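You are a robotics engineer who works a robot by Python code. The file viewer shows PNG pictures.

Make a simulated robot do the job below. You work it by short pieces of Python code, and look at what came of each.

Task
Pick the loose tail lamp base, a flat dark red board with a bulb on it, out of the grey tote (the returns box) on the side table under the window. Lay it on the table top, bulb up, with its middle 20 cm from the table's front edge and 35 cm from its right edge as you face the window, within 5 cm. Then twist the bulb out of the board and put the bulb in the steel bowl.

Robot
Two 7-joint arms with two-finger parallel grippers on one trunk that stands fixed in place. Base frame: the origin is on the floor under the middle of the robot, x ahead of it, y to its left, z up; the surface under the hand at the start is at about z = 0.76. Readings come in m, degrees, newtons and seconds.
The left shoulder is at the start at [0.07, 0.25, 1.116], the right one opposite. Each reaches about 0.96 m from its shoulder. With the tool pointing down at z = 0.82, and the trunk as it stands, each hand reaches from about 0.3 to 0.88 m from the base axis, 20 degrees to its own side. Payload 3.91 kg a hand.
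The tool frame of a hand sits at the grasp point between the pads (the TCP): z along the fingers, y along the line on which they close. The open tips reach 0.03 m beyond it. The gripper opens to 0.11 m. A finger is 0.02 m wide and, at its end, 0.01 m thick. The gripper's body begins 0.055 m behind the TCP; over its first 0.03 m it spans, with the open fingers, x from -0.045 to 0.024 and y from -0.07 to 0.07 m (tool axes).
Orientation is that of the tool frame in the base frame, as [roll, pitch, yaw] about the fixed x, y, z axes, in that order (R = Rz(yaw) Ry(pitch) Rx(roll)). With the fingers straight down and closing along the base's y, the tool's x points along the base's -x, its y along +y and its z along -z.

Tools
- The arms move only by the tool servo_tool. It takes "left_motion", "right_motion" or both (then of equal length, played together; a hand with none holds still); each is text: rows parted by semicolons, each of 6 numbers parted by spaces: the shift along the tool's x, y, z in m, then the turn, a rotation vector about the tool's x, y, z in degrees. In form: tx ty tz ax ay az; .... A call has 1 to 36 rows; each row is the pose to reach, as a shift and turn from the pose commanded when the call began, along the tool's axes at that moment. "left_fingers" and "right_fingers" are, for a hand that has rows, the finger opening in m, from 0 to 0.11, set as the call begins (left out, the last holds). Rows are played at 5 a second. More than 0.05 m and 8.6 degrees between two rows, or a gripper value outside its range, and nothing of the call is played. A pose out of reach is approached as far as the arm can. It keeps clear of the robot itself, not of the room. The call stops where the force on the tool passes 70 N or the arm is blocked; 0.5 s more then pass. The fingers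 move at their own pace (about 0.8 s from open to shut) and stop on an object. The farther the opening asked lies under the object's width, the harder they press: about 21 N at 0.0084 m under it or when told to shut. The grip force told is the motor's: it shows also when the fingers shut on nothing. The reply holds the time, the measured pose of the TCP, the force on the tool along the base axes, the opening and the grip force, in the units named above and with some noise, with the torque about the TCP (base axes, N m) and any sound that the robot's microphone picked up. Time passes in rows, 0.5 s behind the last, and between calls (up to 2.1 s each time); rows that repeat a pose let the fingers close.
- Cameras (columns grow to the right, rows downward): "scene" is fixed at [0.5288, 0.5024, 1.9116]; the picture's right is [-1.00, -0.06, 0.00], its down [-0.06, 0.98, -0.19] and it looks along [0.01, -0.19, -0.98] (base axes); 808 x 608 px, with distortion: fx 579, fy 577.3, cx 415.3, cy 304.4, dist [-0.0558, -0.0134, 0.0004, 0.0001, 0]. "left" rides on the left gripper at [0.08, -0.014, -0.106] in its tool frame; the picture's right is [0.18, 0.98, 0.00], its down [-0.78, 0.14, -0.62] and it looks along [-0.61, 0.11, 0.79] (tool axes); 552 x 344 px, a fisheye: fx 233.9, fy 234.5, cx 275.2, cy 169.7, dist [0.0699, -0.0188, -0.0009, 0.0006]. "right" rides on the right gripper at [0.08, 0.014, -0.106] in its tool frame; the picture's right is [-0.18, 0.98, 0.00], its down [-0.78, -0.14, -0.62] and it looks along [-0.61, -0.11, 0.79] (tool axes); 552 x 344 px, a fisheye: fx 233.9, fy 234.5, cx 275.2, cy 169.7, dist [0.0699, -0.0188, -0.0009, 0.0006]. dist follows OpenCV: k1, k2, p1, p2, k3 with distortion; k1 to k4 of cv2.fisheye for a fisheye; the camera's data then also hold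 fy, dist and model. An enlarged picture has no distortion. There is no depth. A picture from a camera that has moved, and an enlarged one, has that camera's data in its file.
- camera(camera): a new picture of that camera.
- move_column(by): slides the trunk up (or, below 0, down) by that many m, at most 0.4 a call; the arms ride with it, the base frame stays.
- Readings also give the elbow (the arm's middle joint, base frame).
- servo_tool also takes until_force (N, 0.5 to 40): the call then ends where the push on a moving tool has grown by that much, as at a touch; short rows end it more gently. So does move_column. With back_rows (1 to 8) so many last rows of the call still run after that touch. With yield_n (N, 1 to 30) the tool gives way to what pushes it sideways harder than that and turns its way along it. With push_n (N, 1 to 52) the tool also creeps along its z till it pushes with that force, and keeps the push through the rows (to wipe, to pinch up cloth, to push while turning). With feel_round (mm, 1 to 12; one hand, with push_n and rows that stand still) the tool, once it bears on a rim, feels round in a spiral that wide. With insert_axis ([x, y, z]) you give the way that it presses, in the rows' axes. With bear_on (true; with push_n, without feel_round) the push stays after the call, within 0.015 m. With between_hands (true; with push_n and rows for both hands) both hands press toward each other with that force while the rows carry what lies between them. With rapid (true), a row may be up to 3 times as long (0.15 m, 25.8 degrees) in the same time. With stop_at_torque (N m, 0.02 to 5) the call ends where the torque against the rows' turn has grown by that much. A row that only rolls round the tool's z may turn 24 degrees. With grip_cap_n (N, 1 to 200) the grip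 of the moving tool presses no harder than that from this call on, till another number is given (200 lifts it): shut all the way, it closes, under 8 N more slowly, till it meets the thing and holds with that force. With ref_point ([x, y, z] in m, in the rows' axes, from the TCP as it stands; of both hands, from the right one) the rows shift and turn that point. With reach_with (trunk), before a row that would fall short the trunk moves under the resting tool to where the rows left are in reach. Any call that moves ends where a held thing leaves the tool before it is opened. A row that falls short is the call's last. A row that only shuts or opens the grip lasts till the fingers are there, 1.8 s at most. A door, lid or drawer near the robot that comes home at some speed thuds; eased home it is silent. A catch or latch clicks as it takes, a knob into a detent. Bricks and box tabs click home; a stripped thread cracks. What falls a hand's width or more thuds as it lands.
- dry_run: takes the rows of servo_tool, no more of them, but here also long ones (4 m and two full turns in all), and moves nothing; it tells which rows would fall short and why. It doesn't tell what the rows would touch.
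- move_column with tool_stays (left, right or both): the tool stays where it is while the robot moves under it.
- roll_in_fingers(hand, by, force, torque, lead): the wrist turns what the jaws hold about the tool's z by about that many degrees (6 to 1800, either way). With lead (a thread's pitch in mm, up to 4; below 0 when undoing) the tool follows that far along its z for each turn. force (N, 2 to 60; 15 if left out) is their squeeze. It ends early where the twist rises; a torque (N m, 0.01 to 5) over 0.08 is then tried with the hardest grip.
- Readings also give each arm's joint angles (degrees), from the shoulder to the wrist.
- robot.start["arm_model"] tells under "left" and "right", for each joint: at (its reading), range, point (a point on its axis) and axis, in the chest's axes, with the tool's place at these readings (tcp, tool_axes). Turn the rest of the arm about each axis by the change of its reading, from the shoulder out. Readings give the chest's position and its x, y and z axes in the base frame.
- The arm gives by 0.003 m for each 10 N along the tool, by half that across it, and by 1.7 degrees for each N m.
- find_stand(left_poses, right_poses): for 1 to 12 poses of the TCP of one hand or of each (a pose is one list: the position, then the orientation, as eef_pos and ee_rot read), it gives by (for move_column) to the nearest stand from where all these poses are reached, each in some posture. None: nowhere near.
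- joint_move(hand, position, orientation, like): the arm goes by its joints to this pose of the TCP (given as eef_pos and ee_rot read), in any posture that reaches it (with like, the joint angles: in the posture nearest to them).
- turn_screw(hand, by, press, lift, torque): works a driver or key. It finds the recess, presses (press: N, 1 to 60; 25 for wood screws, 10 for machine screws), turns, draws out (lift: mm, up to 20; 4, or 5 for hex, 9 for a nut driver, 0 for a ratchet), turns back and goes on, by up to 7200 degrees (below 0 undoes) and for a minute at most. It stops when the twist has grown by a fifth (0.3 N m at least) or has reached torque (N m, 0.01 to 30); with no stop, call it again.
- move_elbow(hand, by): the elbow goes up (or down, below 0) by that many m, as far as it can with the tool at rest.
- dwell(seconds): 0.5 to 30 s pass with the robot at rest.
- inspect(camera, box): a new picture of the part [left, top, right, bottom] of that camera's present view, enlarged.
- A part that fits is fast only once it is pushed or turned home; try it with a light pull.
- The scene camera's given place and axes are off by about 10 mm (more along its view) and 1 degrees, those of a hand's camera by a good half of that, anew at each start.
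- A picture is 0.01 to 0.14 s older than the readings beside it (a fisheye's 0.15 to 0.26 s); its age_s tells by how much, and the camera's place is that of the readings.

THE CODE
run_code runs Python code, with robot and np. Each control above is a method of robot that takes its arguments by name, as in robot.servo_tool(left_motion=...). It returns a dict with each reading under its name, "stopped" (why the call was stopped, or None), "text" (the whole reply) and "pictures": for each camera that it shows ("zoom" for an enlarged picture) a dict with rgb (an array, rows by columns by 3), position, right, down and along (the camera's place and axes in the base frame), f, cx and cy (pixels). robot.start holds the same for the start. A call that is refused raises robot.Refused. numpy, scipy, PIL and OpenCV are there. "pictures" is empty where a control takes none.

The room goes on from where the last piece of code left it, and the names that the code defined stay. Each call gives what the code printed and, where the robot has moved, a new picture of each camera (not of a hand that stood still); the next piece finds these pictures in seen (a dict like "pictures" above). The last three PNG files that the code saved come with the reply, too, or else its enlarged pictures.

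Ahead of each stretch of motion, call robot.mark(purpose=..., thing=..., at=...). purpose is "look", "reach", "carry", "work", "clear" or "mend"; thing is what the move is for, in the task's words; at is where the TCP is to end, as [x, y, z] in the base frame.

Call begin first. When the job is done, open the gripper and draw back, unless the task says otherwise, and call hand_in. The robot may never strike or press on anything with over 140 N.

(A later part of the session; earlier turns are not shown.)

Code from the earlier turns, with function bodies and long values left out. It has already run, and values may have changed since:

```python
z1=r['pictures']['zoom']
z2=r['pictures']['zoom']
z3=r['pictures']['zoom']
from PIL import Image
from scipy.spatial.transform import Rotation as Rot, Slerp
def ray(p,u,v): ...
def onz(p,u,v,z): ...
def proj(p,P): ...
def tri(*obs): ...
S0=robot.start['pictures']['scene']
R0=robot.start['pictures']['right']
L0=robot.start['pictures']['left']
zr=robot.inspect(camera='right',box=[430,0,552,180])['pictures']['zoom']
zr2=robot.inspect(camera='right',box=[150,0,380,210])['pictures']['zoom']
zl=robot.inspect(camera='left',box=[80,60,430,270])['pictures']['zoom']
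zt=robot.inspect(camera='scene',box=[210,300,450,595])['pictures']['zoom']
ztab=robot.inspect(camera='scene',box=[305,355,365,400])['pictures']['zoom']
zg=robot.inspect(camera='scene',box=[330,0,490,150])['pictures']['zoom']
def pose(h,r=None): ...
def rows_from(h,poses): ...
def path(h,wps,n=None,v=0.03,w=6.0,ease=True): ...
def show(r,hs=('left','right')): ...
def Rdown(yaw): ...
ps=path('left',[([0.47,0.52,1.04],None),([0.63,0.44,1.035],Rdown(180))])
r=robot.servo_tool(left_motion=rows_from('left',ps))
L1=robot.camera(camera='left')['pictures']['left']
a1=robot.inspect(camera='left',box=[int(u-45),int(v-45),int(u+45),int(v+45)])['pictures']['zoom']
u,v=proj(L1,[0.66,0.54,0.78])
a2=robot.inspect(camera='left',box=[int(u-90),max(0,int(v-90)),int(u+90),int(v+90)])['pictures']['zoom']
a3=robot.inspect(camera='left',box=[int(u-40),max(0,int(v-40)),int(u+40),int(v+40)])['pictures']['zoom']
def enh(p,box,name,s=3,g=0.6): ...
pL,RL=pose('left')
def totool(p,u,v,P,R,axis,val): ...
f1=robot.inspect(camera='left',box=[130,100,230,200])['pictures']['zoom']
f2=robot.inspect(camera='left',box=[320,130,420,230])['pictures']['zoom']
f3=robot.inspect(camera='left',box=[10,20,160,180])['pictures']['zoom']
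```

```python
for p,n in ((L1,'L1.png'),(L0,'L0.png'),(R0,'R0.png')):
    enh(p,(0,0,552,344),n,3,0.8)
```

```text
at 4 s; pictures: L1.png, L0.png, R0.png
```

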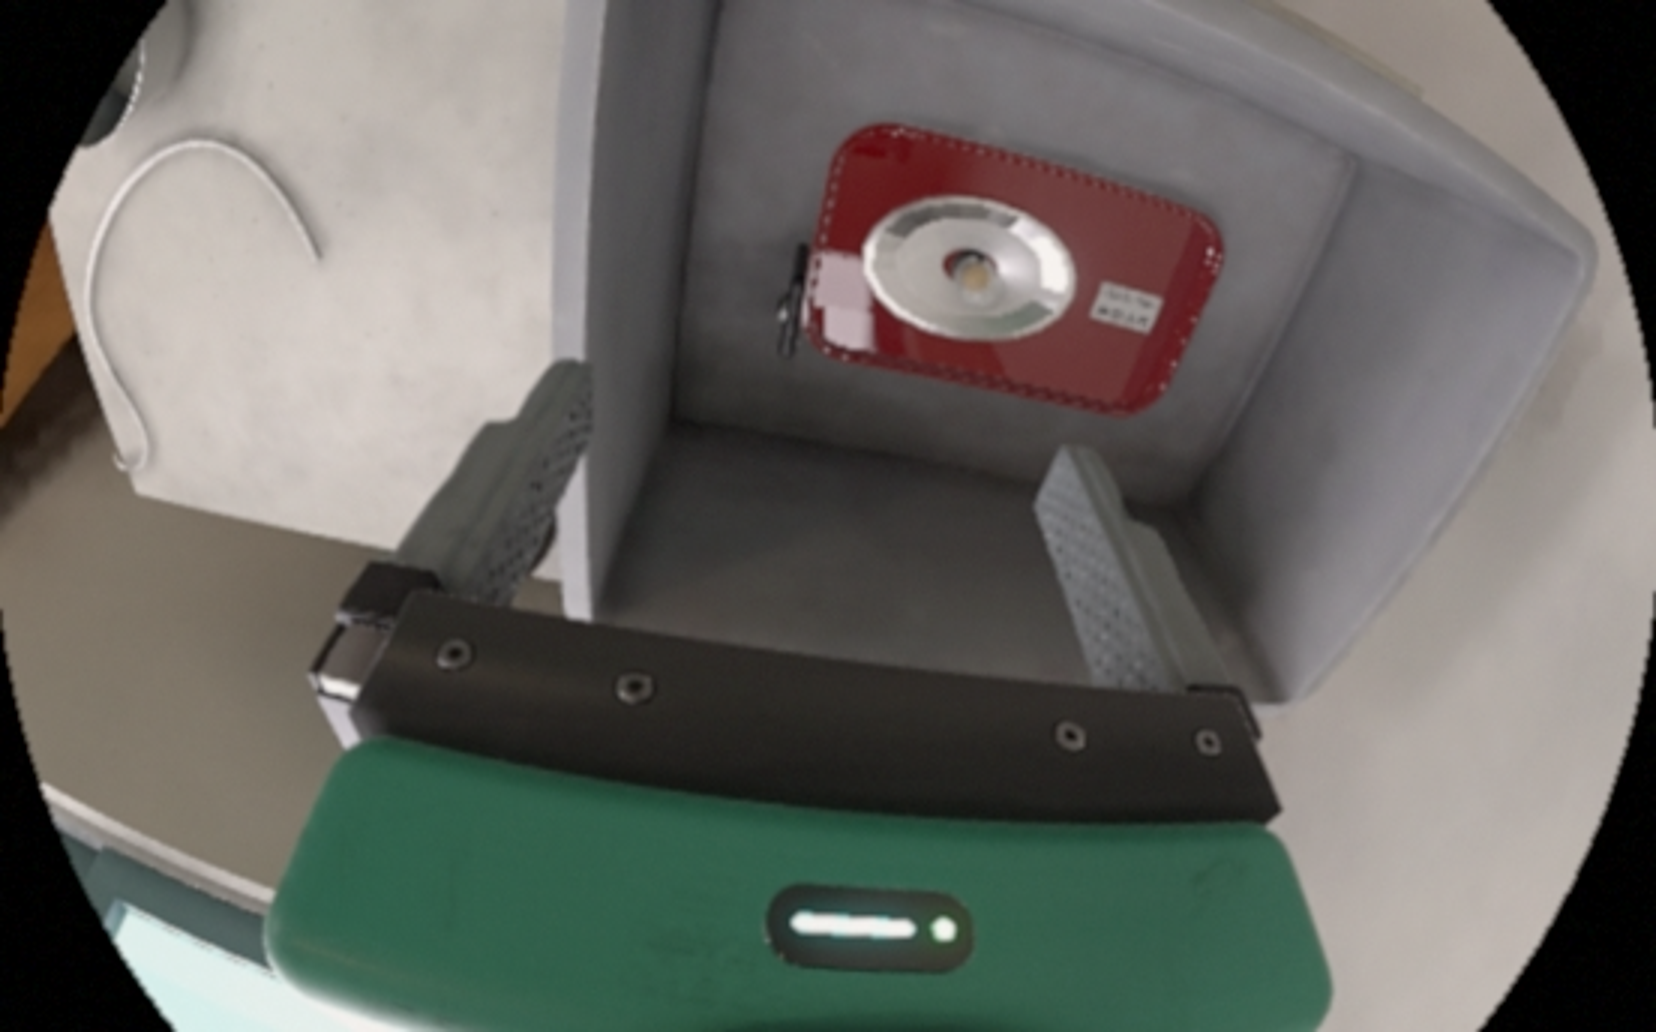

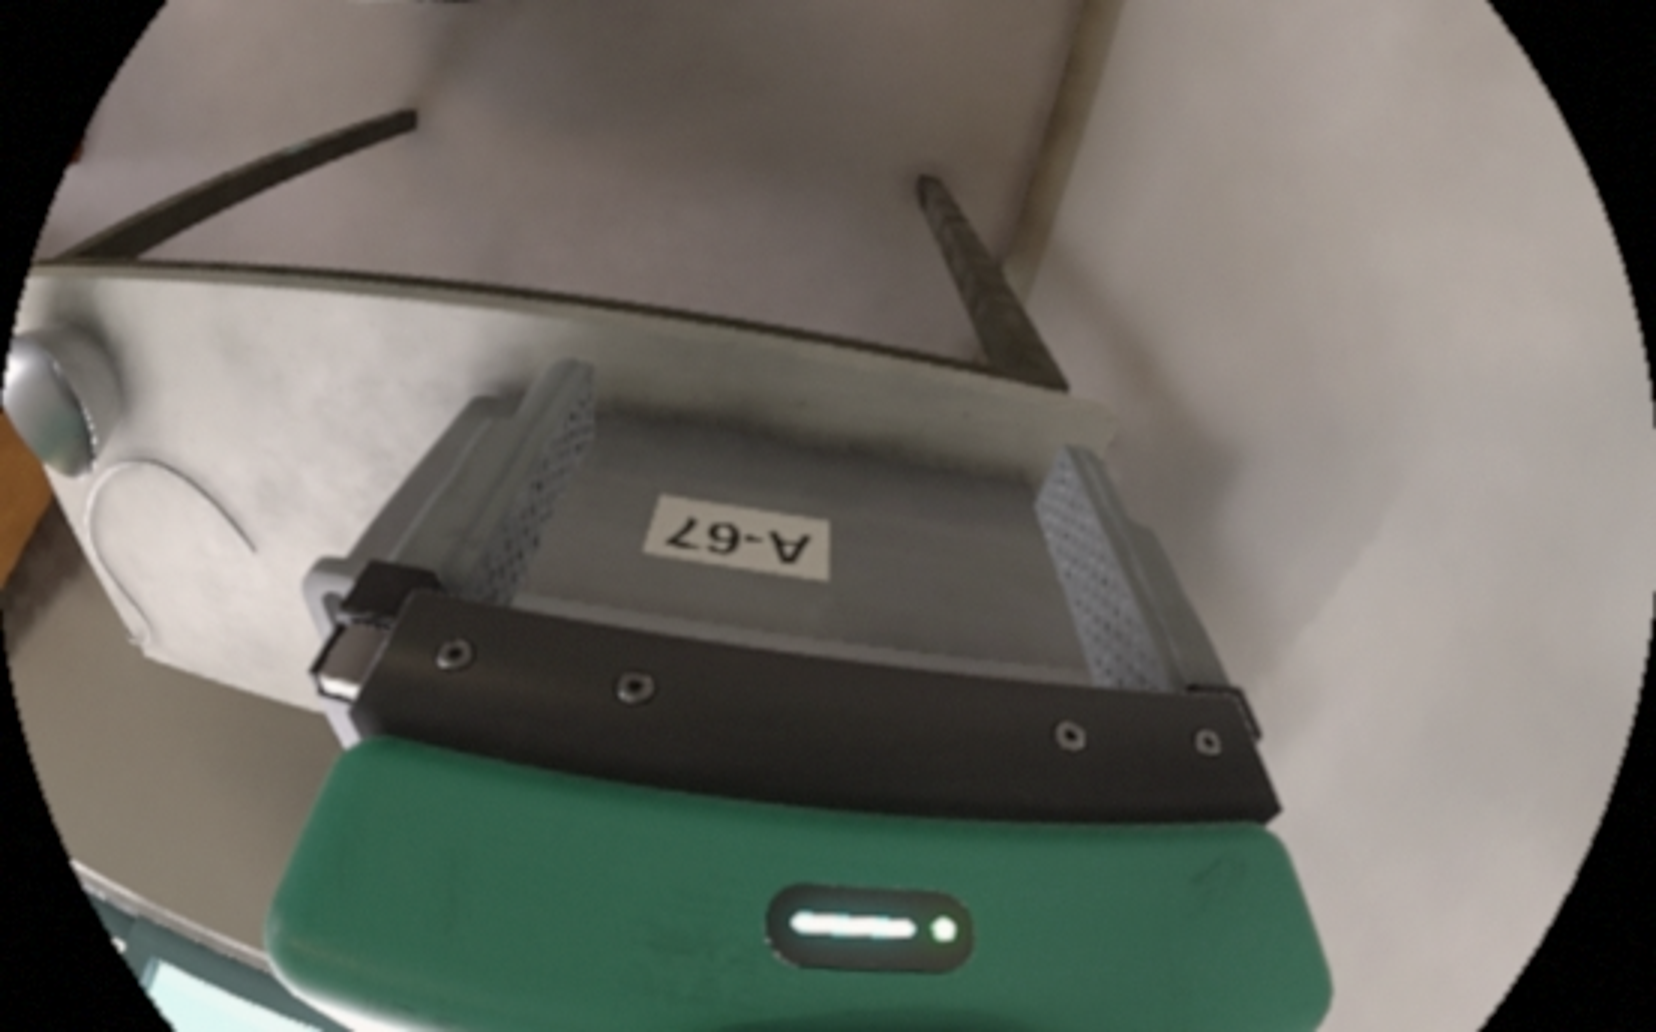

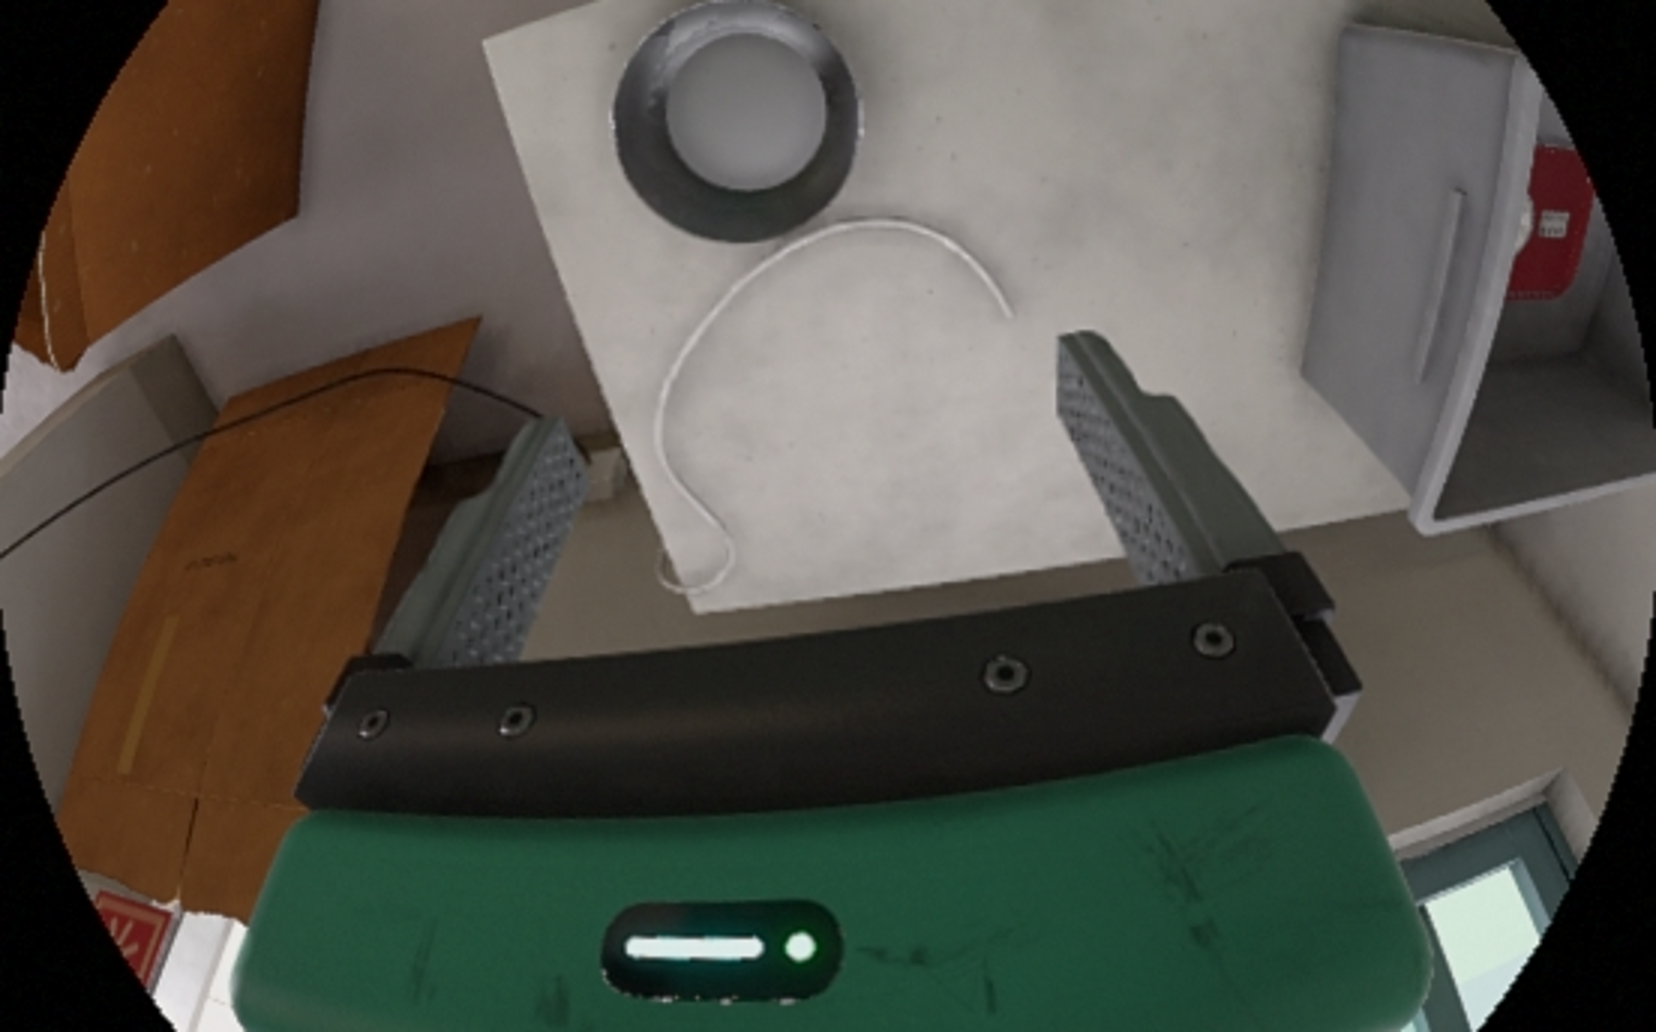

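```python
from scipy.optimize import least_squares
def corr(p,c):
    q=dict(p);M=np.c_[p['right'],p['down'],p['along']]
    return q,M
def base_axes(p): return np.c_[p['right'],p['down'],p['along']]
def fix(p,base,c):
    # base: un-zoomed picture at same pose; c: 6 offsets in that camera's frame
    B=base_axes(base); Rw=Rot.from_rotvec(B@c[3:]).as_matrix()
    q=dict(p); q['position']=p['position']+B@c[:3]
    for k in ('right','down','along'): q[k]=Rw@p[k]
    return q
t3=lambda u,v:((u+.5)/3-.5,(v+.5)/3-.5)
OBS=[] # name, cam, pic, base, u,v, sigma(rad)
def ob(n,cam,p,base,uv,s=None):
    o,d=ray(p,*uv); OBS.append((n,cam,o,d,base_axes(base),s or (0.0008 if cam==0 else 0.003)))
ob('cab',0,z3,S0,(378,381));ob('cab',2,zr2,R0,(427,316));ob('cab',1,f3,L1,(314,425));ob('cab',1,zl,L0,(39,304))
ob('BR',0,z3,S0,(160,86));ob('BR',2,zr2,R0,(222,506));ob('BR',1,f3,L1,(192,527));ob('BR',1,L0,L0,t3(146,655),.005)
ob('FR',0,z3,S0,(653,118));ob('FR',2,zr2,R0,(40,79))
ob('sp',0,z3,S0,(613,137));ob('sp',2,zr2,R0,(149,103))
ob('FL',0,zt,S0,(629,549));ob('FL',1,zl,L0,(447,242),.005)
ob('tabN',0,ztab,S0,(490,263));ob('tabN',1,a1,L1,(264,272))
ob('tabF',0,ztab,S0,(203,246));ob('tabF',1,a1,L1,(241,412))
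ob('foot',0,ztab,S0,(552,296));ob('foot',1,a1,L1,(271,191))
ob('stud',0,ztab,S0,(363,204));ob('stud',1,a1,L1,(226,318))
for i,(a,b) in enumerate([((349,419),(310,352)),((392,421),(324,320)),((385,500),(378,331)),((342,497),(364,361))]):
    ob('lab%d'%i,0,z1,S0,a);ob('lab%d'%i,1,a2,L1,b)
ob('lab',0,z1,S0,(367,459));ob('lab',1,a2,L1,(344,341));ob('lab',2,zr,R0,(429,373))
ob('cap',0,z2,S0,(364,362));ob('cap',1,a3,L1,(214.5,281))
ob('glass',0,z2,S0,(361,362));ob('glass',1,a3,L1,(225,303))
ob('rf',0,z2,S0,(385,186));ob('rf',1,a1,L1,(389,212))
ob('tf1',0,zt,S0,(314,80),.002);ob('tf1',1,L1,L1,t3(676,420),.008)
ob('tf2',0,zt,S0,(590,98),.002);ob('tf2',1,f3,L1,(493,298),.008)
ob('tf3',0,zt,S0,(565,503),.002);ob('tf3',1,L1,L1,t3(1352,160),.008)
GOBS=[]
pR,RR=pose('right',robot.start)
def gob(key,cam,p,base,uv,P,R,s=0.003):
    o,d=ray(p,*uv);GOBS.append((key,cam,o,d,base_axes(base),P,R,s))
gob(('f',1,-1),1,f1,L1,(394,150),pL,RL);gob(('f',-1,-1),1,f1,L1,(396,264),pL,RL,.006);gob(('f',1,1),1,f2,L1,(169,119),pL,RL);gob(('f',-1,1),1,f2,L1,(121,217),pL,RL)
for k,uv in zip([('f',1,-1),('f',-1,-1),('f',1,1),('f',-1,1)],[(559,415),(588,469),(1058,336),(1058,410)]): gob(k,2,R0,R0,t3(*uv),pR,RR,.005)
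ks=[('s',0,-1),('s',1,-1),('s',1,1),('s',0,1)]
for k,uv in zip(ks,[(453,654),(634,687),(1070,735),(1208,742)]): gob(k,1,L1,L1,t3(*uv),pL,RL)
for k,uv in zip(ks,[(373,722),(516,720),(1006,674),(1213,639)]): gob(k,2,R0,R0,t3(*uv),pR,RR)
gob(('p',0,0.064,0.029),0,zg,S0,(349,542),pR,RR,0.002)
EXTRA=[]
def solve(verbose=True):
    names=sorted({o[0] for o in OBS})
    X0=[]
    for n in names:
        A=np.zeros((3,3));b=np.zeros(3)
        for o in OBS:
            if o[0]==n: M=np.eye(3)-np.outer(o[3],o[3]);A+=M;b+=M@o[2]
        X0.append(np.linalg.solve(A,b))
    g0=np.array([0.01,0.055,0.03,0.024,0.042,0.024,-0.064]);gs=np.array([.0007,.0005,.0007,.002,.01,.01,.005])
    def rr(c,o,d,B,X):
        o2=o+B@c[:3];d2=d+np.cross(B@c[3:],d);e=X-o2;return np.cross(e/np.linalg.norm(e),d2)
    def f(x):
        C=x[:18].reshape(3,6);g=x[18:25];X=dict(zip(names,x[25:].reshape(-1,3)));res=[]
        for n,cam,o,d,B,s in OBS: res+=list(rr(C[cam],o,d,B,X[n])/s)
        for k,cam,o,d,B,P,R,s in GOBS:
            t=[k[1]*g[0],k[2]*g[1],g[2]] if k[0]=='f' else ([g[3],k[2]*g[4+k[1]],g[6]] if k[0]=='s' else k[1:])
            res+=list(rr(C[cam],o,d,B,P+R.apply(t))/s)
        res+=list(C[0]/[.008,.008,.015,.012,.012,.012])+list(C[1]/[.004,.004,.005,.007,.007,.007])+list(C[2]/[.004,.004,.005,.007,.007,.007])+list((g-g0)/gs)
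        zt_=X['FR'][2]
        res+=[(X['BR'][2]-zt_)/.001,(X['FL'][2]-zt_)/.001,(X['sp'][2]-zt_)/.001,(X['cab'][2]-.003-zt_)/.001,(zt_-.76)/.004]
        res+=[(X[k][2]-zt_-.004)/.003 for k in('tf1','tf2','tf3')]
        for e in EXTRA: res+=list(np.atleast_1d(e(X)))
        return np.array(res)
    s=least_squares(f,np.r_[np.zeros(18),g0,np.ravel(X0)],x_scale=0.01)
    C=s.x[:18].reshape(3,6);X=dict(zip(names,s.x[25:].reshape(-1,3)))
    if verbose:
        print('cost',s.cost,len(s.fun));print(C,s.x[18:25])
        for n in names: print(n,X[n],[round(float(np.linalg.norm(s.fun[3*i:3*i+3])),1) for i,o in enumerate(OBS) if o[0]==n])
        k=3*len(OBS);print([round(float(np.linalg.norm(s.fun[k+3*i:k+3*i+3])),1) for i in range(len(GOBS))])
    return C,X
C,X=solve()
```

```text
cost 318.91594385843575 219
[[ 0.0142 -0.0175  0.0406 -0.016  -0.0038 -0.0011]
 [-0.0008 -0.001  -0.0049  0.0003  0.0021 -0.0102]
 [ 0.0035  0.0022  0.0066 -0.0071  0.0056 -0.0099]] [ 0.0092  0.0548  0.0295  0.0216  0.0456  0.025  -0.0619]
BR [ 0.9444 -0.1645  0.7601] [2.7, 3.9, 2.2, 1.2]
FL [0.4562 0.7715 0.759 ] [1.0, 3.2]
FR [ 0.4572 -0.1645  0.7597] [6.0, 8.0]
cab [0.7022 0.1259 0.7616] [1.7, 2.8, 0.5, 2.3]
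cap [0.6513 0.5232 0.7891] [0.2, 0.3]
foot [0.6545 0.4321 0.7757] [0.9, 1.1]
glass [0.6501 0.5224 0.8081] [0.0, 0.0]
lab [0.6519 0.6225 0.7664] [0.9, 1.0, 2.2]
lab0 [0.6632 0.602  0.7704] [0.0, 0.0]
lab1 [0.6405 0.6016 0.7702] [0.2, 0.2]
lab2 [0.6407 0.6415 0.7701] [0.3, 0.4]
lab3 [0.6626 0.6413 0.772 ] [0.6, 0.9]
rf [0.6499 0.4638 0.7879] [0.8, 1.1]
sp [ 0.492  -0.1201  0.7618] [12.2, 15.7]
stud [0.6752 0.424  0.8206] [0.1, 0.1]
tabF [0.694  0.4315 0.8338] [0.0, 0.0]
tabN [0.655  0.4314 0.8384] [0.1, 0.2]
tf1 [0.7831 0.3691 0.7639] [0.3, 0.5]
tf2 [0.5178 0.3693 0.7636] [0.2, 0.3]
tf3 [0.5177 0.7353 0.7632] [0.3, 0.6]
[1.3, 0.9, 1.3, 1.8, 0.5, 2.7, 0.6, 0.9, 0.7, 0.6, 0.3, 0.1, 1.4, 1.7, 0.5, 1.4, 3.6]
at 4 s; pictures: none, as the robot has not moved
```

```python
OBS[:]=[(o[:5]+(0.2,) if o[0]=='sp' else o) for o in OBS]
C,X=solve()
Fs=lambda p:fix(p,S0,C[0])
A1=fix(a1,L1,C[1]);A2=fix(a2,L1,C[1]);F1=fix(f1,L1,C[1]);F3=fix(f3,L1,C[1])
zb=np.mean([X['lab%d'%i][2] for i in range(4)])
for n,(u,v) in dict(far=(249,330),near=(506,330),right=(400,104),left=(370,549)).items(): print(n,onz(Fs(z1),u,v,zb))
for z in (.92,.93,.94,.95): print(z,'rim inner',onz(F1,373,50,z),onz(F1,388,500,z),onz(Fs(zt),440,57,z),'outer',onz(F1,316,50,z),onz(Fs(zt),440,43,z), onz(Fs(zt),385,563,z))
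for uv in [(379,381),(430,358),(460,325),(469,280)]: print(onz(Fs(z3),*uv,0.763))
print('tape',onz(Fs(z3),195,500,0.79),onz(Fs(z3),165,455,0.79),onz(Fs(z3),165,540,0.79))
```

```text
cost 26.085693935404624 219
[[ 0.0047  0.0017  0.0254  0.0052  0.0051 -0.0093]
 [-0.0009 -0.001  -0.0062  0.0009  0.0021 -0.0136]
 [ 0.0041  0.0021  0.0055 -0.008   0.0019 -0.0037]] [ 0.0092  0.0552  0.0298  0.0216  0.0462  0.0254 -0.0622]
BR [ 0.9551 -0.1766  0.7561] [0.7, 0.5, 1.4, 0.9]
FL [0.4525 0.7712 0.7557] [0.5, 1.7]
FR [ 0.4568 -0.1776  0.756 ] [0.2, 0.2]
cab [0.7052 0.121  0.7591] [1.0, 1.7, 0.4, 1.6]
cap [0.6507 0.5229 0.7883] [0.2, 0.3]
foot [0.6547 0.4308 0.7736] [0.5, 0.6]
glass [0.6498 0.5225 0.8061] [0.0, 0.0]
lab [0.6507 0.6218 0.7675] [0.3, 0.7, 0.6]
lab0 [0.6618 0.6017 0.7702] [0.1, 0.2]
lab1 [0.639  0.6012 0.7701] [0.0, 0.0]
lab2 [0.6389 0.6413 0.7699] [0.0, 0.0]
lab3 [0.661  0.6413 0.7716] [0.4, 0.6]
rf [0.6498 0.463  0.7864] [0.6, 0.8]
sp [ 0.4875 -0.1039  0.756 ] [0.2, 0.1]
stud [0.6766 0.4232 0.816 ] [0.2, 0.2]
tabF [0.6958 0.4312 0.8291] [0.0, 0.0]
tabN [0.6564 0.4309 0.8331] [0.1, 0.1]
tf1 [0.7856 0.3673 0.7602] [0.4, 0.6]
tf2 [0.5167 0.366  0.7599] [0.5, 0.7]
tf3 [0.5147 0.7355 0.7599] [0.4, 0.8]
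[0.7, 0.8, 0.8, 1.3, 0.4, 3.1, 0.2, 0.5, 0.3, 0.3, 0.6, 0.4, 0.4, 1.0, 0.1, 0.6, 0.0]
far [0.7192 0.5599 0.7704]
near [0.5829 0.5503 0.7704]
right [0.6502 0.4352 0.7704]
left [0.6444 0.6661 0.7704]
0.92 rim inner [0.6443 0.3562 0.92  ] [0.7823 0.3568 0.92  ] [0.6453 0.3584 0.92  ] outer [0.6467 0.344  0.92  ] [0.6464 0.3466 0.92  ] [0.6507 0.755  0.92  ]
0.93 rim inner [0.6398 0.3592 0.93  ] [0.7717 0.3597 0.93  ] [0.6441 0.3599 0.93  ] outer [0.6421 0.3476 0.93  ] [0.6452 0.3481 0.93  ] [0.6494 0.7523 0.93  ]
0.94 rim inner [0.6354 0.3622 0.94  ] [0.7611 0.3627 0.94  ] [0.6428 0.3613 0.94  ] outer [0.6376 0.3511 0.94  ] [0.6439 0.3497 0.94  ] [0.6481 0.7497 0.94  ]
0.95 rim inner [0.6309 0.3652 0.95  ] [0.7505 0.3657 0.95  ] [0.6416 0.3628 0.95  ] outer [0.633  0.3547 0.95  ] [0.6426 0.3513 0.95  ] [0.6468 0.7471 0.95  ]
[0.7038 0.1212 0.763 ]
[0.6572 0.0947 0.763 ]
[0.6313 0.0592 0.763 ]
[0.6265 0.0124 0.763 ]
tape [0.8561 0.2561 0.79  ] [0.8889 0.2157 0.79  ] [0.8785 0.2951 0.79  ]
at 4 s; pictures: none, as the robot has not moved
```

```python
robot.mark(purpose='reach',thing='tail lamp base',at=[0.658,0.431,0.808])
ps=path('left',[([0.657,0.431,0.885],Rdown(180))],v=0.022)
r=robot.servo_tool(left_motion=rows_from('left',ps),left_fingers=0.034);show(r)
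L2=robot.camera(camera='left')['pictures']['left']
def zoom(cam,base,P,hw):
    u,v=proj(base,P);H,W=base['rgb'].shape[:2]
    return robot.inspect(camera=cam,box=[max(0,int(u-hw)),max(0,int(v-hw)),min(W,int(u+hw)),min(H,int(v+hw))])['pictures']['zoom']
b1=zoom('left',L2,[0.67,0.431,0.815],55)
b2=zoom('left',L2,[0.65,0.57,0.78],75)
b3=zoom('left',L2,[0.65,0.5225,0.795],32)
```

```text
t 6.3 stopped None
left [0.6558, 0.4302, 0.8852] [179.8, 0.1, -179.9] F [-0.6, 0.0, 0.6] M [0.02, 0.01, 0.0] w 0.0341 0.1 q [-58.8, 137.8, 29.6, 81.5, 122.2, -59.2, 18.1] el [0.3376, 0.5116, 1.2589]
right [0.5784, 0.0108, 1.103] [-179.9, 0.0, 179.9] F [0.9, 0.5, 0.2] M [-0.01, 0.01, 0.02] w 0.1099 0.1 q [106.9, 14.8, -86.0, 85.3, -74.3, 99.4, -107.6] el [0.4458, -0.3335, 1.2315]
{"left joints allow a turn about the tool's z of": [190.0, -160.0]}
at 6 s; pictures: scene, left, 024_zoom.png, 025_zoom.png, 026_zoom.png
```

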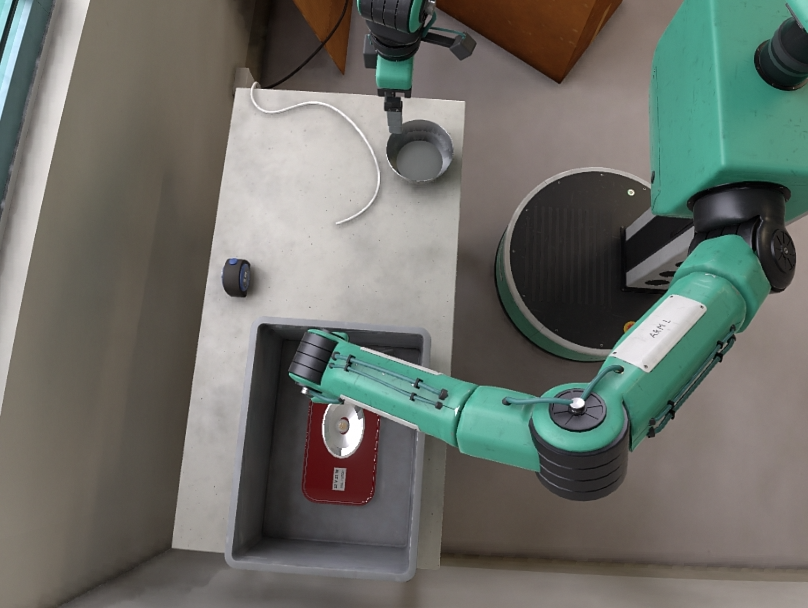

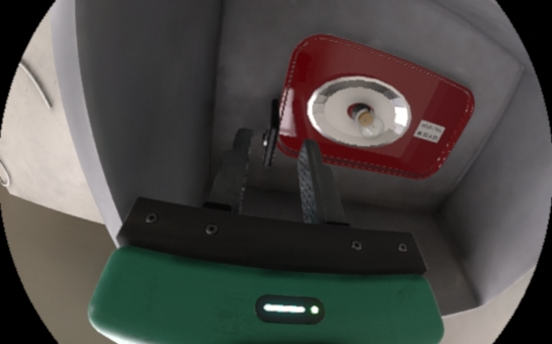

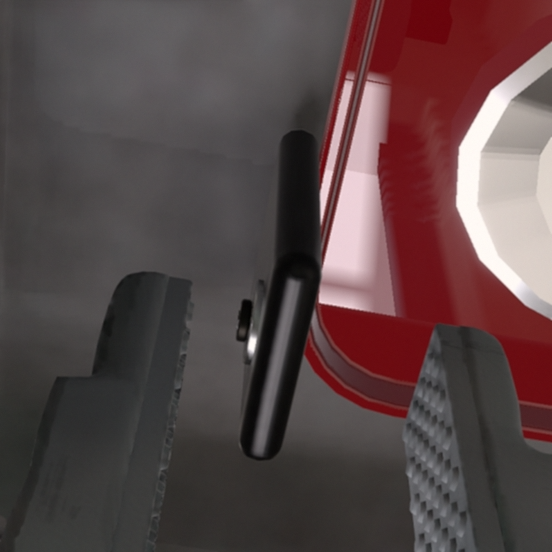

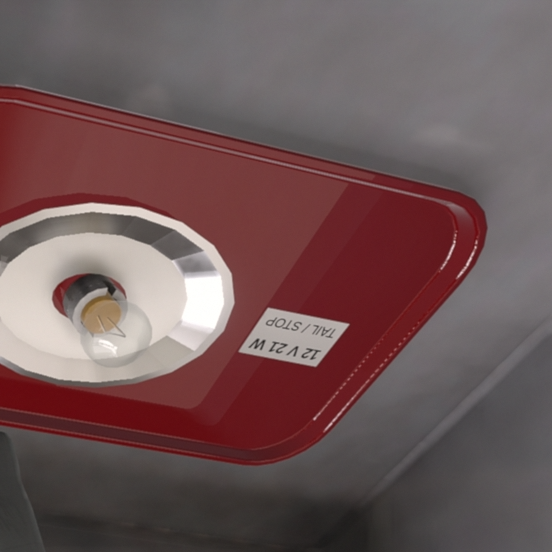

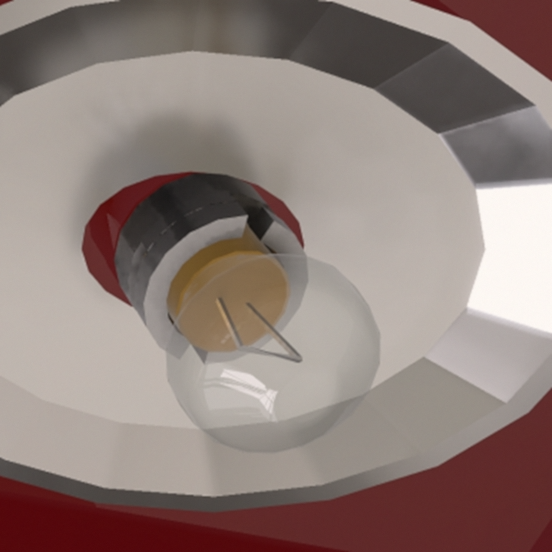

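```python
ob('tabN',1,b1,L2,(297,274));ob('tabF',1,b1,L2,(261,446));ob('stud',1,b1,L2,(241,322));ob('foot',1,b1,L2,(300,131))
for i,uv in enumerate([(238,352),(268,308),(350,323),(317,366)]): ob('lab%d'%i,1,b2,L2,uv)
ob('cap',1,b3,L2,(234,301));ob('glass',1,b3,L2,(274,353));ob('rf',1,b1,L2,(458,178),.006)
ob('cab',1,L2,L2,(51,107),.005)
C,X=solve()
B3=fix(b3,L2,C[1]);B1=fix(b1,L2,C[1])
o,d1=ray(B3,167,353);o,d2=ray(B3,381,353);print('glass dia',np.linalg.norm(d1-d2)*np.linalg.norm(X['glass']-o))
print('slot1',onz(B3,255,237,X['cap'][2]-.003)-X['cap'],'slot2',onz(B3,195,350,X['cap'][2]-.003)-X['cap'])
print([onz(B1,*uv,X['tabN'][2]-.002) for uv in [(274,272),(321,276),(298,252),(259,461)]])
enh(b3,(100,160,400,460),'e1.png',3,0.7)
enh(b1,(200,100,400,480),'e2.png',3,0.5)
```

```text
cost 29.837277539832943 255
[[ 0.0034  0.0016  0.0244  0.0048  0.0069 -0.0099]
 [-0.001  -0.0005 -0.0062  0.0045  0.0029 -0.0133]
 [ 0.0041  0.0025  0.0055 -0.0057  0.0015 -0.0042]] [ 0.0092  0.0552  0.0298  0.0214  0.0462  0.0254 -0.0624]
BR [ 0.9548 -0.1767  0.7551] [0.7, 0.6, 1.2, 1.0]
FL [0.4515 0.7721 0.7547] [0.5, 1.7]
FR [ 0.456  -0.1783  0.755 ] [0.1, 0.2]
cab [0.7046 0.121  0.7581] [1.0, 1.8, 0.4, 1.8, 0.1]
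cap [0.6499 0.5235 0.7867] [0.5, 0.1, 0.4]
foot [0.6543 0.431  0.7713] [0.6, 0.7, 0.0]
glass [0.6494 0.5231 0.8033] [0.2, 0.4, 0.4]
lab [0.65   0.6225 0.7666] [0.2, 0.6, 0.6]
lab0 [0.6612 0.6025 0.7679] [0.0, 0.4, 0.2]
lab1 [0.6384 0.6018 0.7689] [0.1, 0.1, 0.1]
lab2 [0.6381 0.642  0.7687] [0.2, 0.1, 0.2]
lab3 [0.6604 0.6423 0.7691] [0.6, 0.6, 0.4]
rf [0.6493 0.463  0.7879] [1.3, 0.7, 1.7]
sp [ 0.4867 -0.1044  0.755 ] [0.2, 0.1]
stud [0.6761 0.4238 0.8148] [0.4, 0.3, 0.5]
tabF [0.696  0.4315 0.8254] [0.2, 0.7, 0.4]
tabN [0.6563 0.4309 0.8303] [0.4, 0.4, 0.2]
tf1 [0.7851 0.3675 0.7592] [0.3, 0.5]
tf2 [0.5158 0.366  0.759 ] [0.5, 0.6]
tf3 [0.5137 0.7365 0.7589] [0.4, 0.7]
[0.7, 0.7, 0.8, 1.2, 0.4, 3.0, 0.1, 0.4, 0.3, 0.4, 0.6, 0.4, 0.4, 1.0, 0.1, 0.7, 0.1]
glass dia 0.02524953672042708
slot1 [-0.0084  0.0003 -0.003 ] slot2 [ 0.0089 -0.0004 -0.003 ]
[array([0.6576, 0.4272, 0.8283]), array([0.6568, 0.4351, 0.8283]), array([0.6533, 0.4304, 0.8283]), array([0.6972, 0.4316, 0.8283])]
at 6 s; pictures: e1.png, e2.png
```

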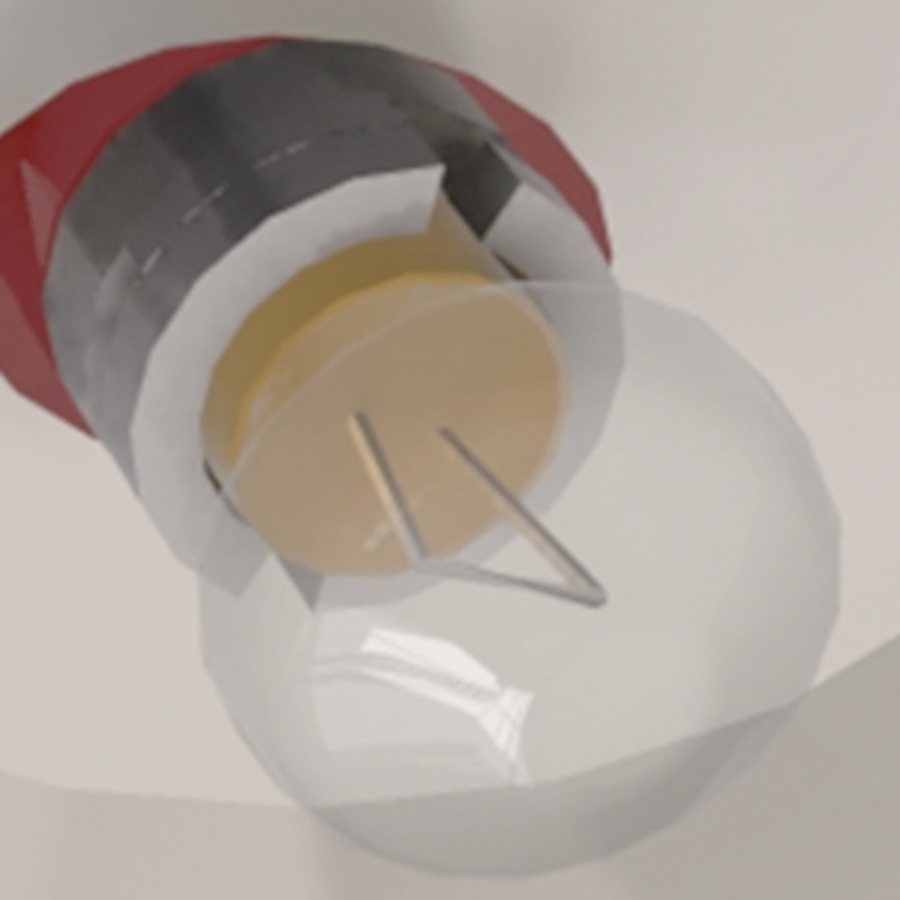

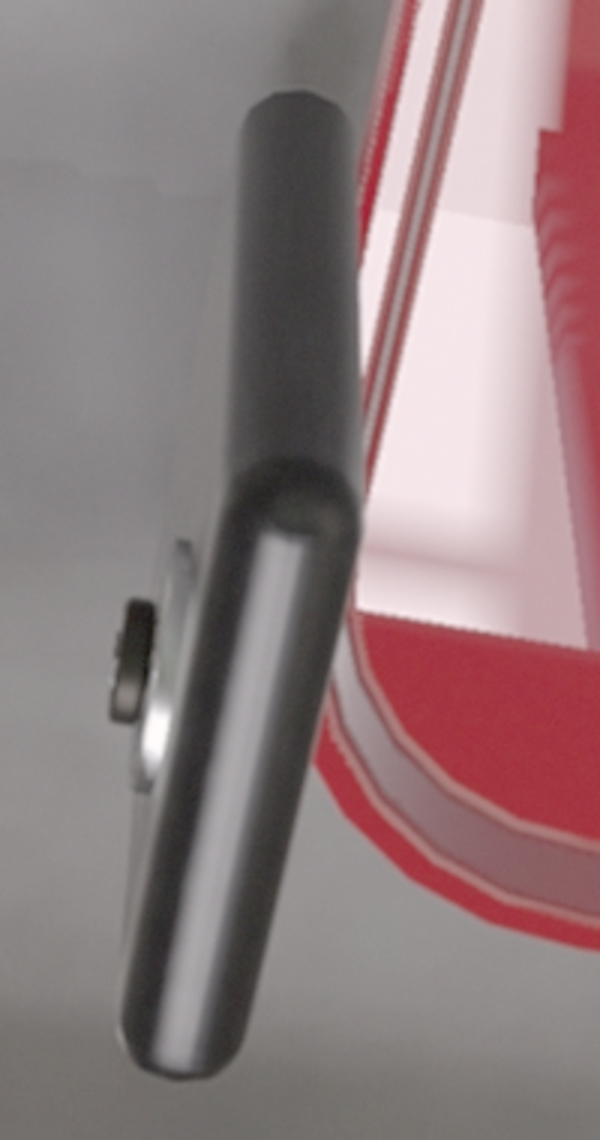

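```python
robot.mark(purpose='reach',thing='tail lamp base',at=[0.6585,0.431,0.807])
ps=path('left',[([0.6585,0.431,0.807],Rdown(181))],v=0.016)
r=robot.servo_tool(left_motion=rows_from('left',ps));show(r,['left'])
if r['stopped'] is None and np.linalg.norm(r['left_force'])<4:
    r=robot.servo_tool(left_motion='0 0 0 0 0 0',left_fingers=0.0);show(r,['left'])
    print(r['text'])
L3=robot.camera(camera='left')['pictures']['left']
c1=zoom('left',L3,[0.665,0.431,0.805],70)
```

```text
t 8.4 stopped None
left [0.6599, 0.4317, 0.8052] [180.0, -0.3, -178.9] F [-0.1, -1.0, -0.3] M [-0.01, -0.03, -0.01] w 0.0341 0.1 q [-66.0, 142.5, 24.1, 78.0, 127.8, -49.4, 15.7] el [0.3723, 0.4864, 1.2286]
{"left joints allow a turn about the tool's z of": [180.0, -160.0]}
t 8.9 stopped None
left [0.66, 0.4311, 0.8068] [179.7, -0.2, -179.1] F [0.7, 0.5, 0.2] M [0.17, 0.11, -0.11] w 0.0124 21.2 q [-65.9, 142.6, 24.0, 78.0, 127.7, -49.6, 15.7] el [0.3717, 0.4867, 1.2316]
{'left_mean force': [0.34, 0.01, 0.0], 'right_mean force': [-0.18, 0.19, -0.17], "left joints allow a turn about the tool's z of": [180.0, -160.0]}
time: 8.9
left_eef_pos: [0.66, 0.4311, 0.8068]
left_ee_rot: [179.7, -0.2, -179.1]
left_force: [0.7, 0.5, 0.2]
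left_mean force: [0.34, 0.01, 0.0]
left_moment: [0.17, 0.11, -0.11]
left_grip_width: 0.0124
left_gripper_force: 21.2
left_joint angles: [-65.9, 142.6, 24.0, 78.0, 127.7, -49.6, 15.7]
left_elbow: [0.3717, 0.4867, 1.2316]
right_eef_pos: [0.5786, 0.0107, 1.103]
right_ee_rot: [-179.9, 0.0, 179.9]
right_force: [1.0, 0.0, -0.6]
right_mean force: [-0.18, 0.19, -0.17]
right_moment: [0.01, -0.01, -0.01]
right_grip_width: 0.1099
right_gripper_force: 0.1
right_joint angles: [106.9, 14.8, -86.0, 85.3, -74.4, 99.4, -107.5]
right_elbow: [0.4458, -0.3335, 1.2315]
left joints allow a turn about the tool's z of: [180.0, -160.0]
trunk travel left (down, up): [-0.551, 0.389]
chest position: [0.0047, 0.001, 1.1151]
chest axes: [[1.0, -0.0001, -0.0045], [0.0001, 1.0, -0.0012], [0.0045, 0.0012, 1.0]]
at 9 s; pictures: scene, left, 031_zoom.png
```

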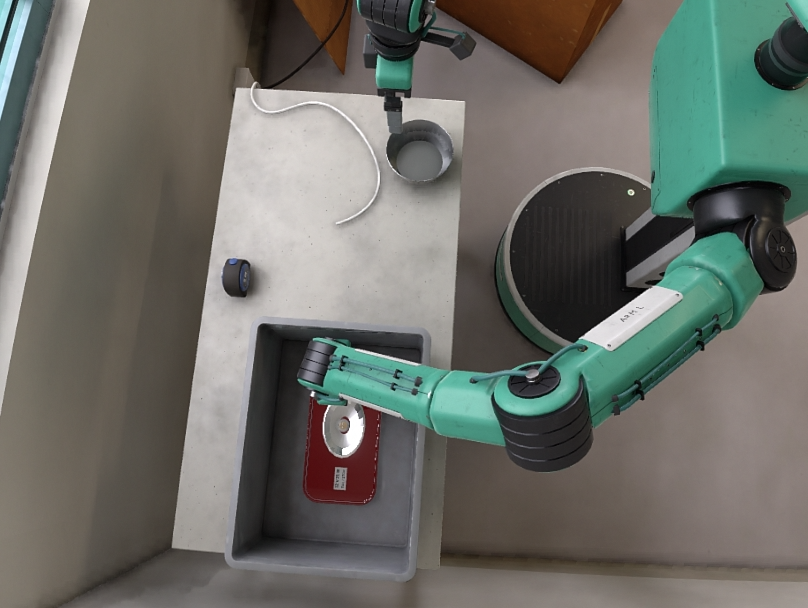

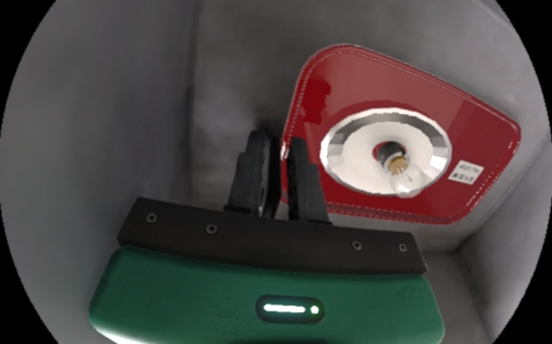

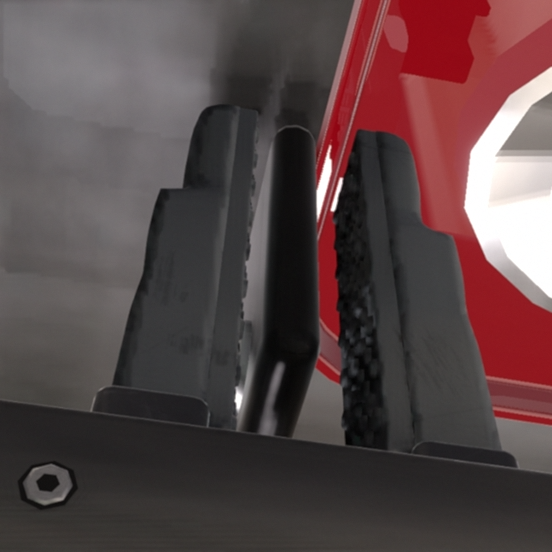

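```python
r=robot.camera(camera='left');print(r['text']);L3=r['pictures']['left']
c1=zoom('left',L3,[0.665,0.431,0.805],70)
ps=path('left',[([0.655,0.435,0.99],None),([0.60,0.29,1.0],Rdown(135)),([0.54,0.195,0.93],Rdown(91)),([0.54,0.195,0.80],Rdown(91))],n=30)
print(robot.dry_run(left_motion=rows_from('left',ps))['text'])
```

```text
taken
left hand would fall short: row 28, 29, 30 (row 28: joint 1, 2 at its end (1 is at the shoulder); short by 0.018 m and 0.0 degrees; another posture of the arm reaches the last pose; with reach_with the robot looks for a place from which the rows are in reach)
at 9 s; pictures: scene, 034_zoom.png
```

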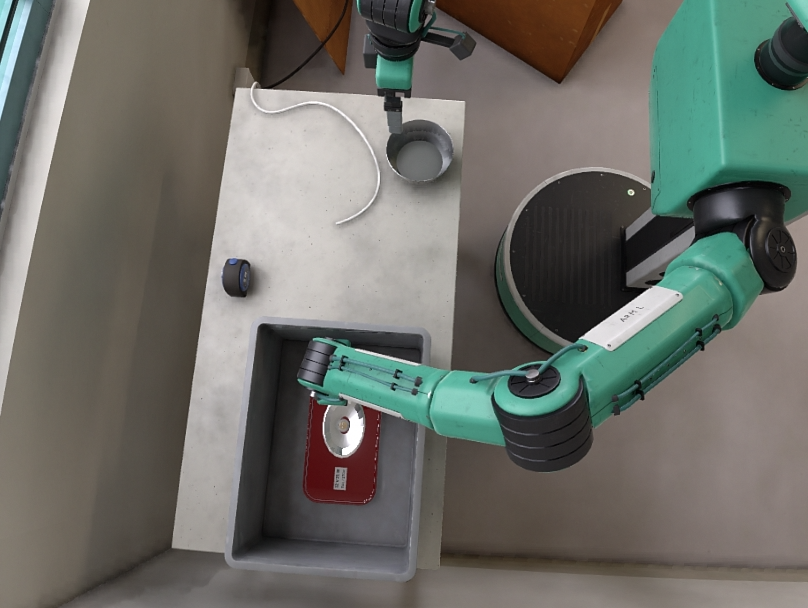

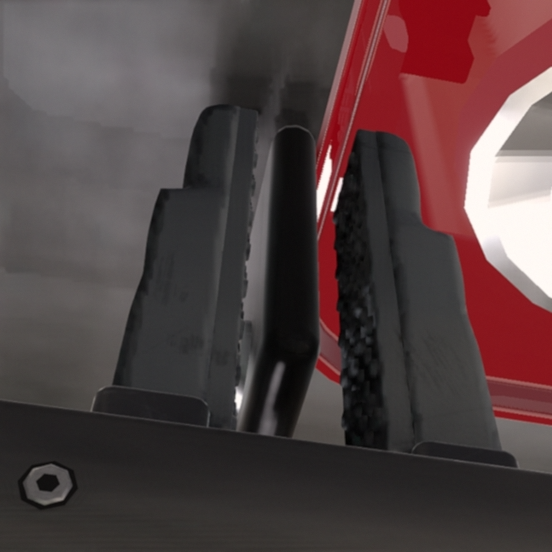

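```python
r=robot.dwell(seconds=0.5);show(r,['left'])
L3=robot.camera(camera='left')['pictures']['left']
c1=zoom('left',L3,[0.665,0.431,0.805],70)
for name,w in dict(
 B90=[([0.655,0.435,0.99],None),([0.72,0.30,1.0],Rdown(225)),([0.775,0.21,0.95],Rdown(271)),([0.775,0.21,0.795],Rdown(271))],
 B115=[([0.655,0.435,0.99],None),([0.72,0.30,1.0],Rdown(235)),([0.755,0.245,0.95],Rdown(296)),([0.755,0.245,0.795],Rdown(296))],
 A=[([0.655,0.435,0.99],None),([0.60,0.29,1.0],Rdown(135)),([0.56,0.2,0.93],Rdown(91)),([0.56,0.2,0.80],Rdown(91))]).items():
    ps=path('left',w,n=32)
    print(name,robot.dry_run(left_motion=rows_from('left',ps))['text'])
```

```text
t 9.4 stopped None
left [0.66, 0.4311, 0.8068] [179.7, -0.2, -179.1] F [1.0, -0.4, 1.3] M [0.2, 0.12, -0.1] w 0.0124 20.7 q [-65.9, 142.6, 24.0, 78.0, 127.6, -49.6, 15.7] el [0.3717, 0.4867, 1.2316]
{'left_mean force': [0.83, 0.03, 0.7], 'right_mean force': [0.57, 0.01, -0.05]}
B90 left hand would fall short: row 17, 18, 19, 20, 21, 22, 23, 24, 25, 26, 27, 28, 29, 30, 31, 32 (row 17: joint 1, 2 at its end (1 is at the shoulder); short by 0.007 m and 2.0 degrees; another posture of the arm reaches the last pose; with reach_with the robot looks for a place from which the rows are in reach)
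B115 left hand would fall short: row 17, 18, 19, 20, 21, 22, 23, 24, 25, 26, 27, 28, 29, 30, 31, 32 (row 17: joint 1, 2 at its end (1 is at the shoulder); short by 0.007 m and 4.0 degrees; another posture of the arm reaches the last pose; with reach_with the robot looks for a place from which the rows are in reach)
A left hand would fall short: row 29, 30, 31, 32 (row 29: joint 1, 2 at its end (1 is at the shoulder); short by 0.011 m and 0.0 degrees; another posture of the arm reaches the last pose; with reach_with the robot looks for a place from which the rows are in reach)
at 9 s; pictures: scene, 039_zoom.png
```

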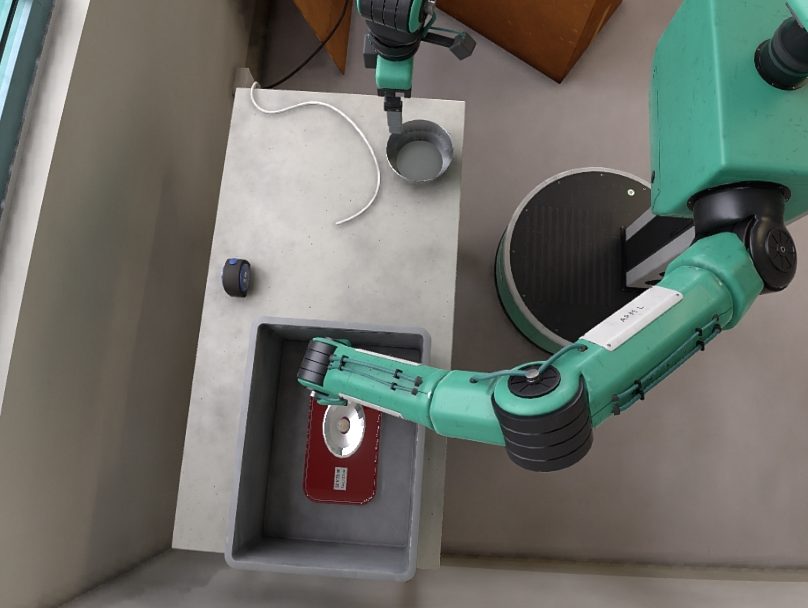

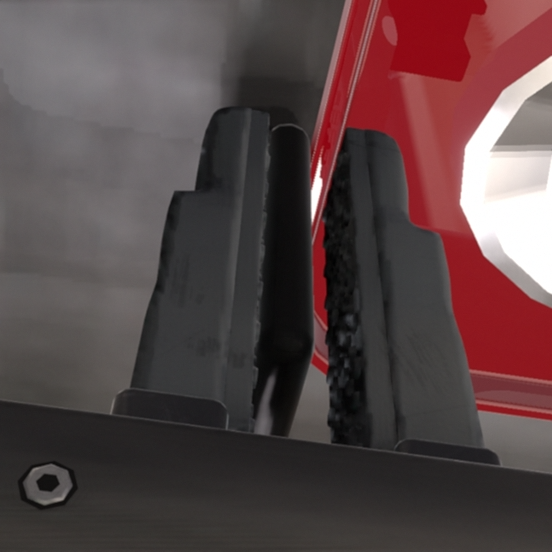

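```python
d1=zoom('left',L3,[0.655,0.437,0.777],24)
d2=zoom('left',L3,[0.60,0.655,0.772],30)
d3=zoom('left',L3,[0.715,0.50,0.772],30)
for p,n in ((d1,'e1.png'),(d2,'e2.png'),(d3,'e3.png')): enh(p,(0,0,552,552),n,2,0.6)
```

```text
at 9 s; pictures: e1.png, e2.png, e3.png
```

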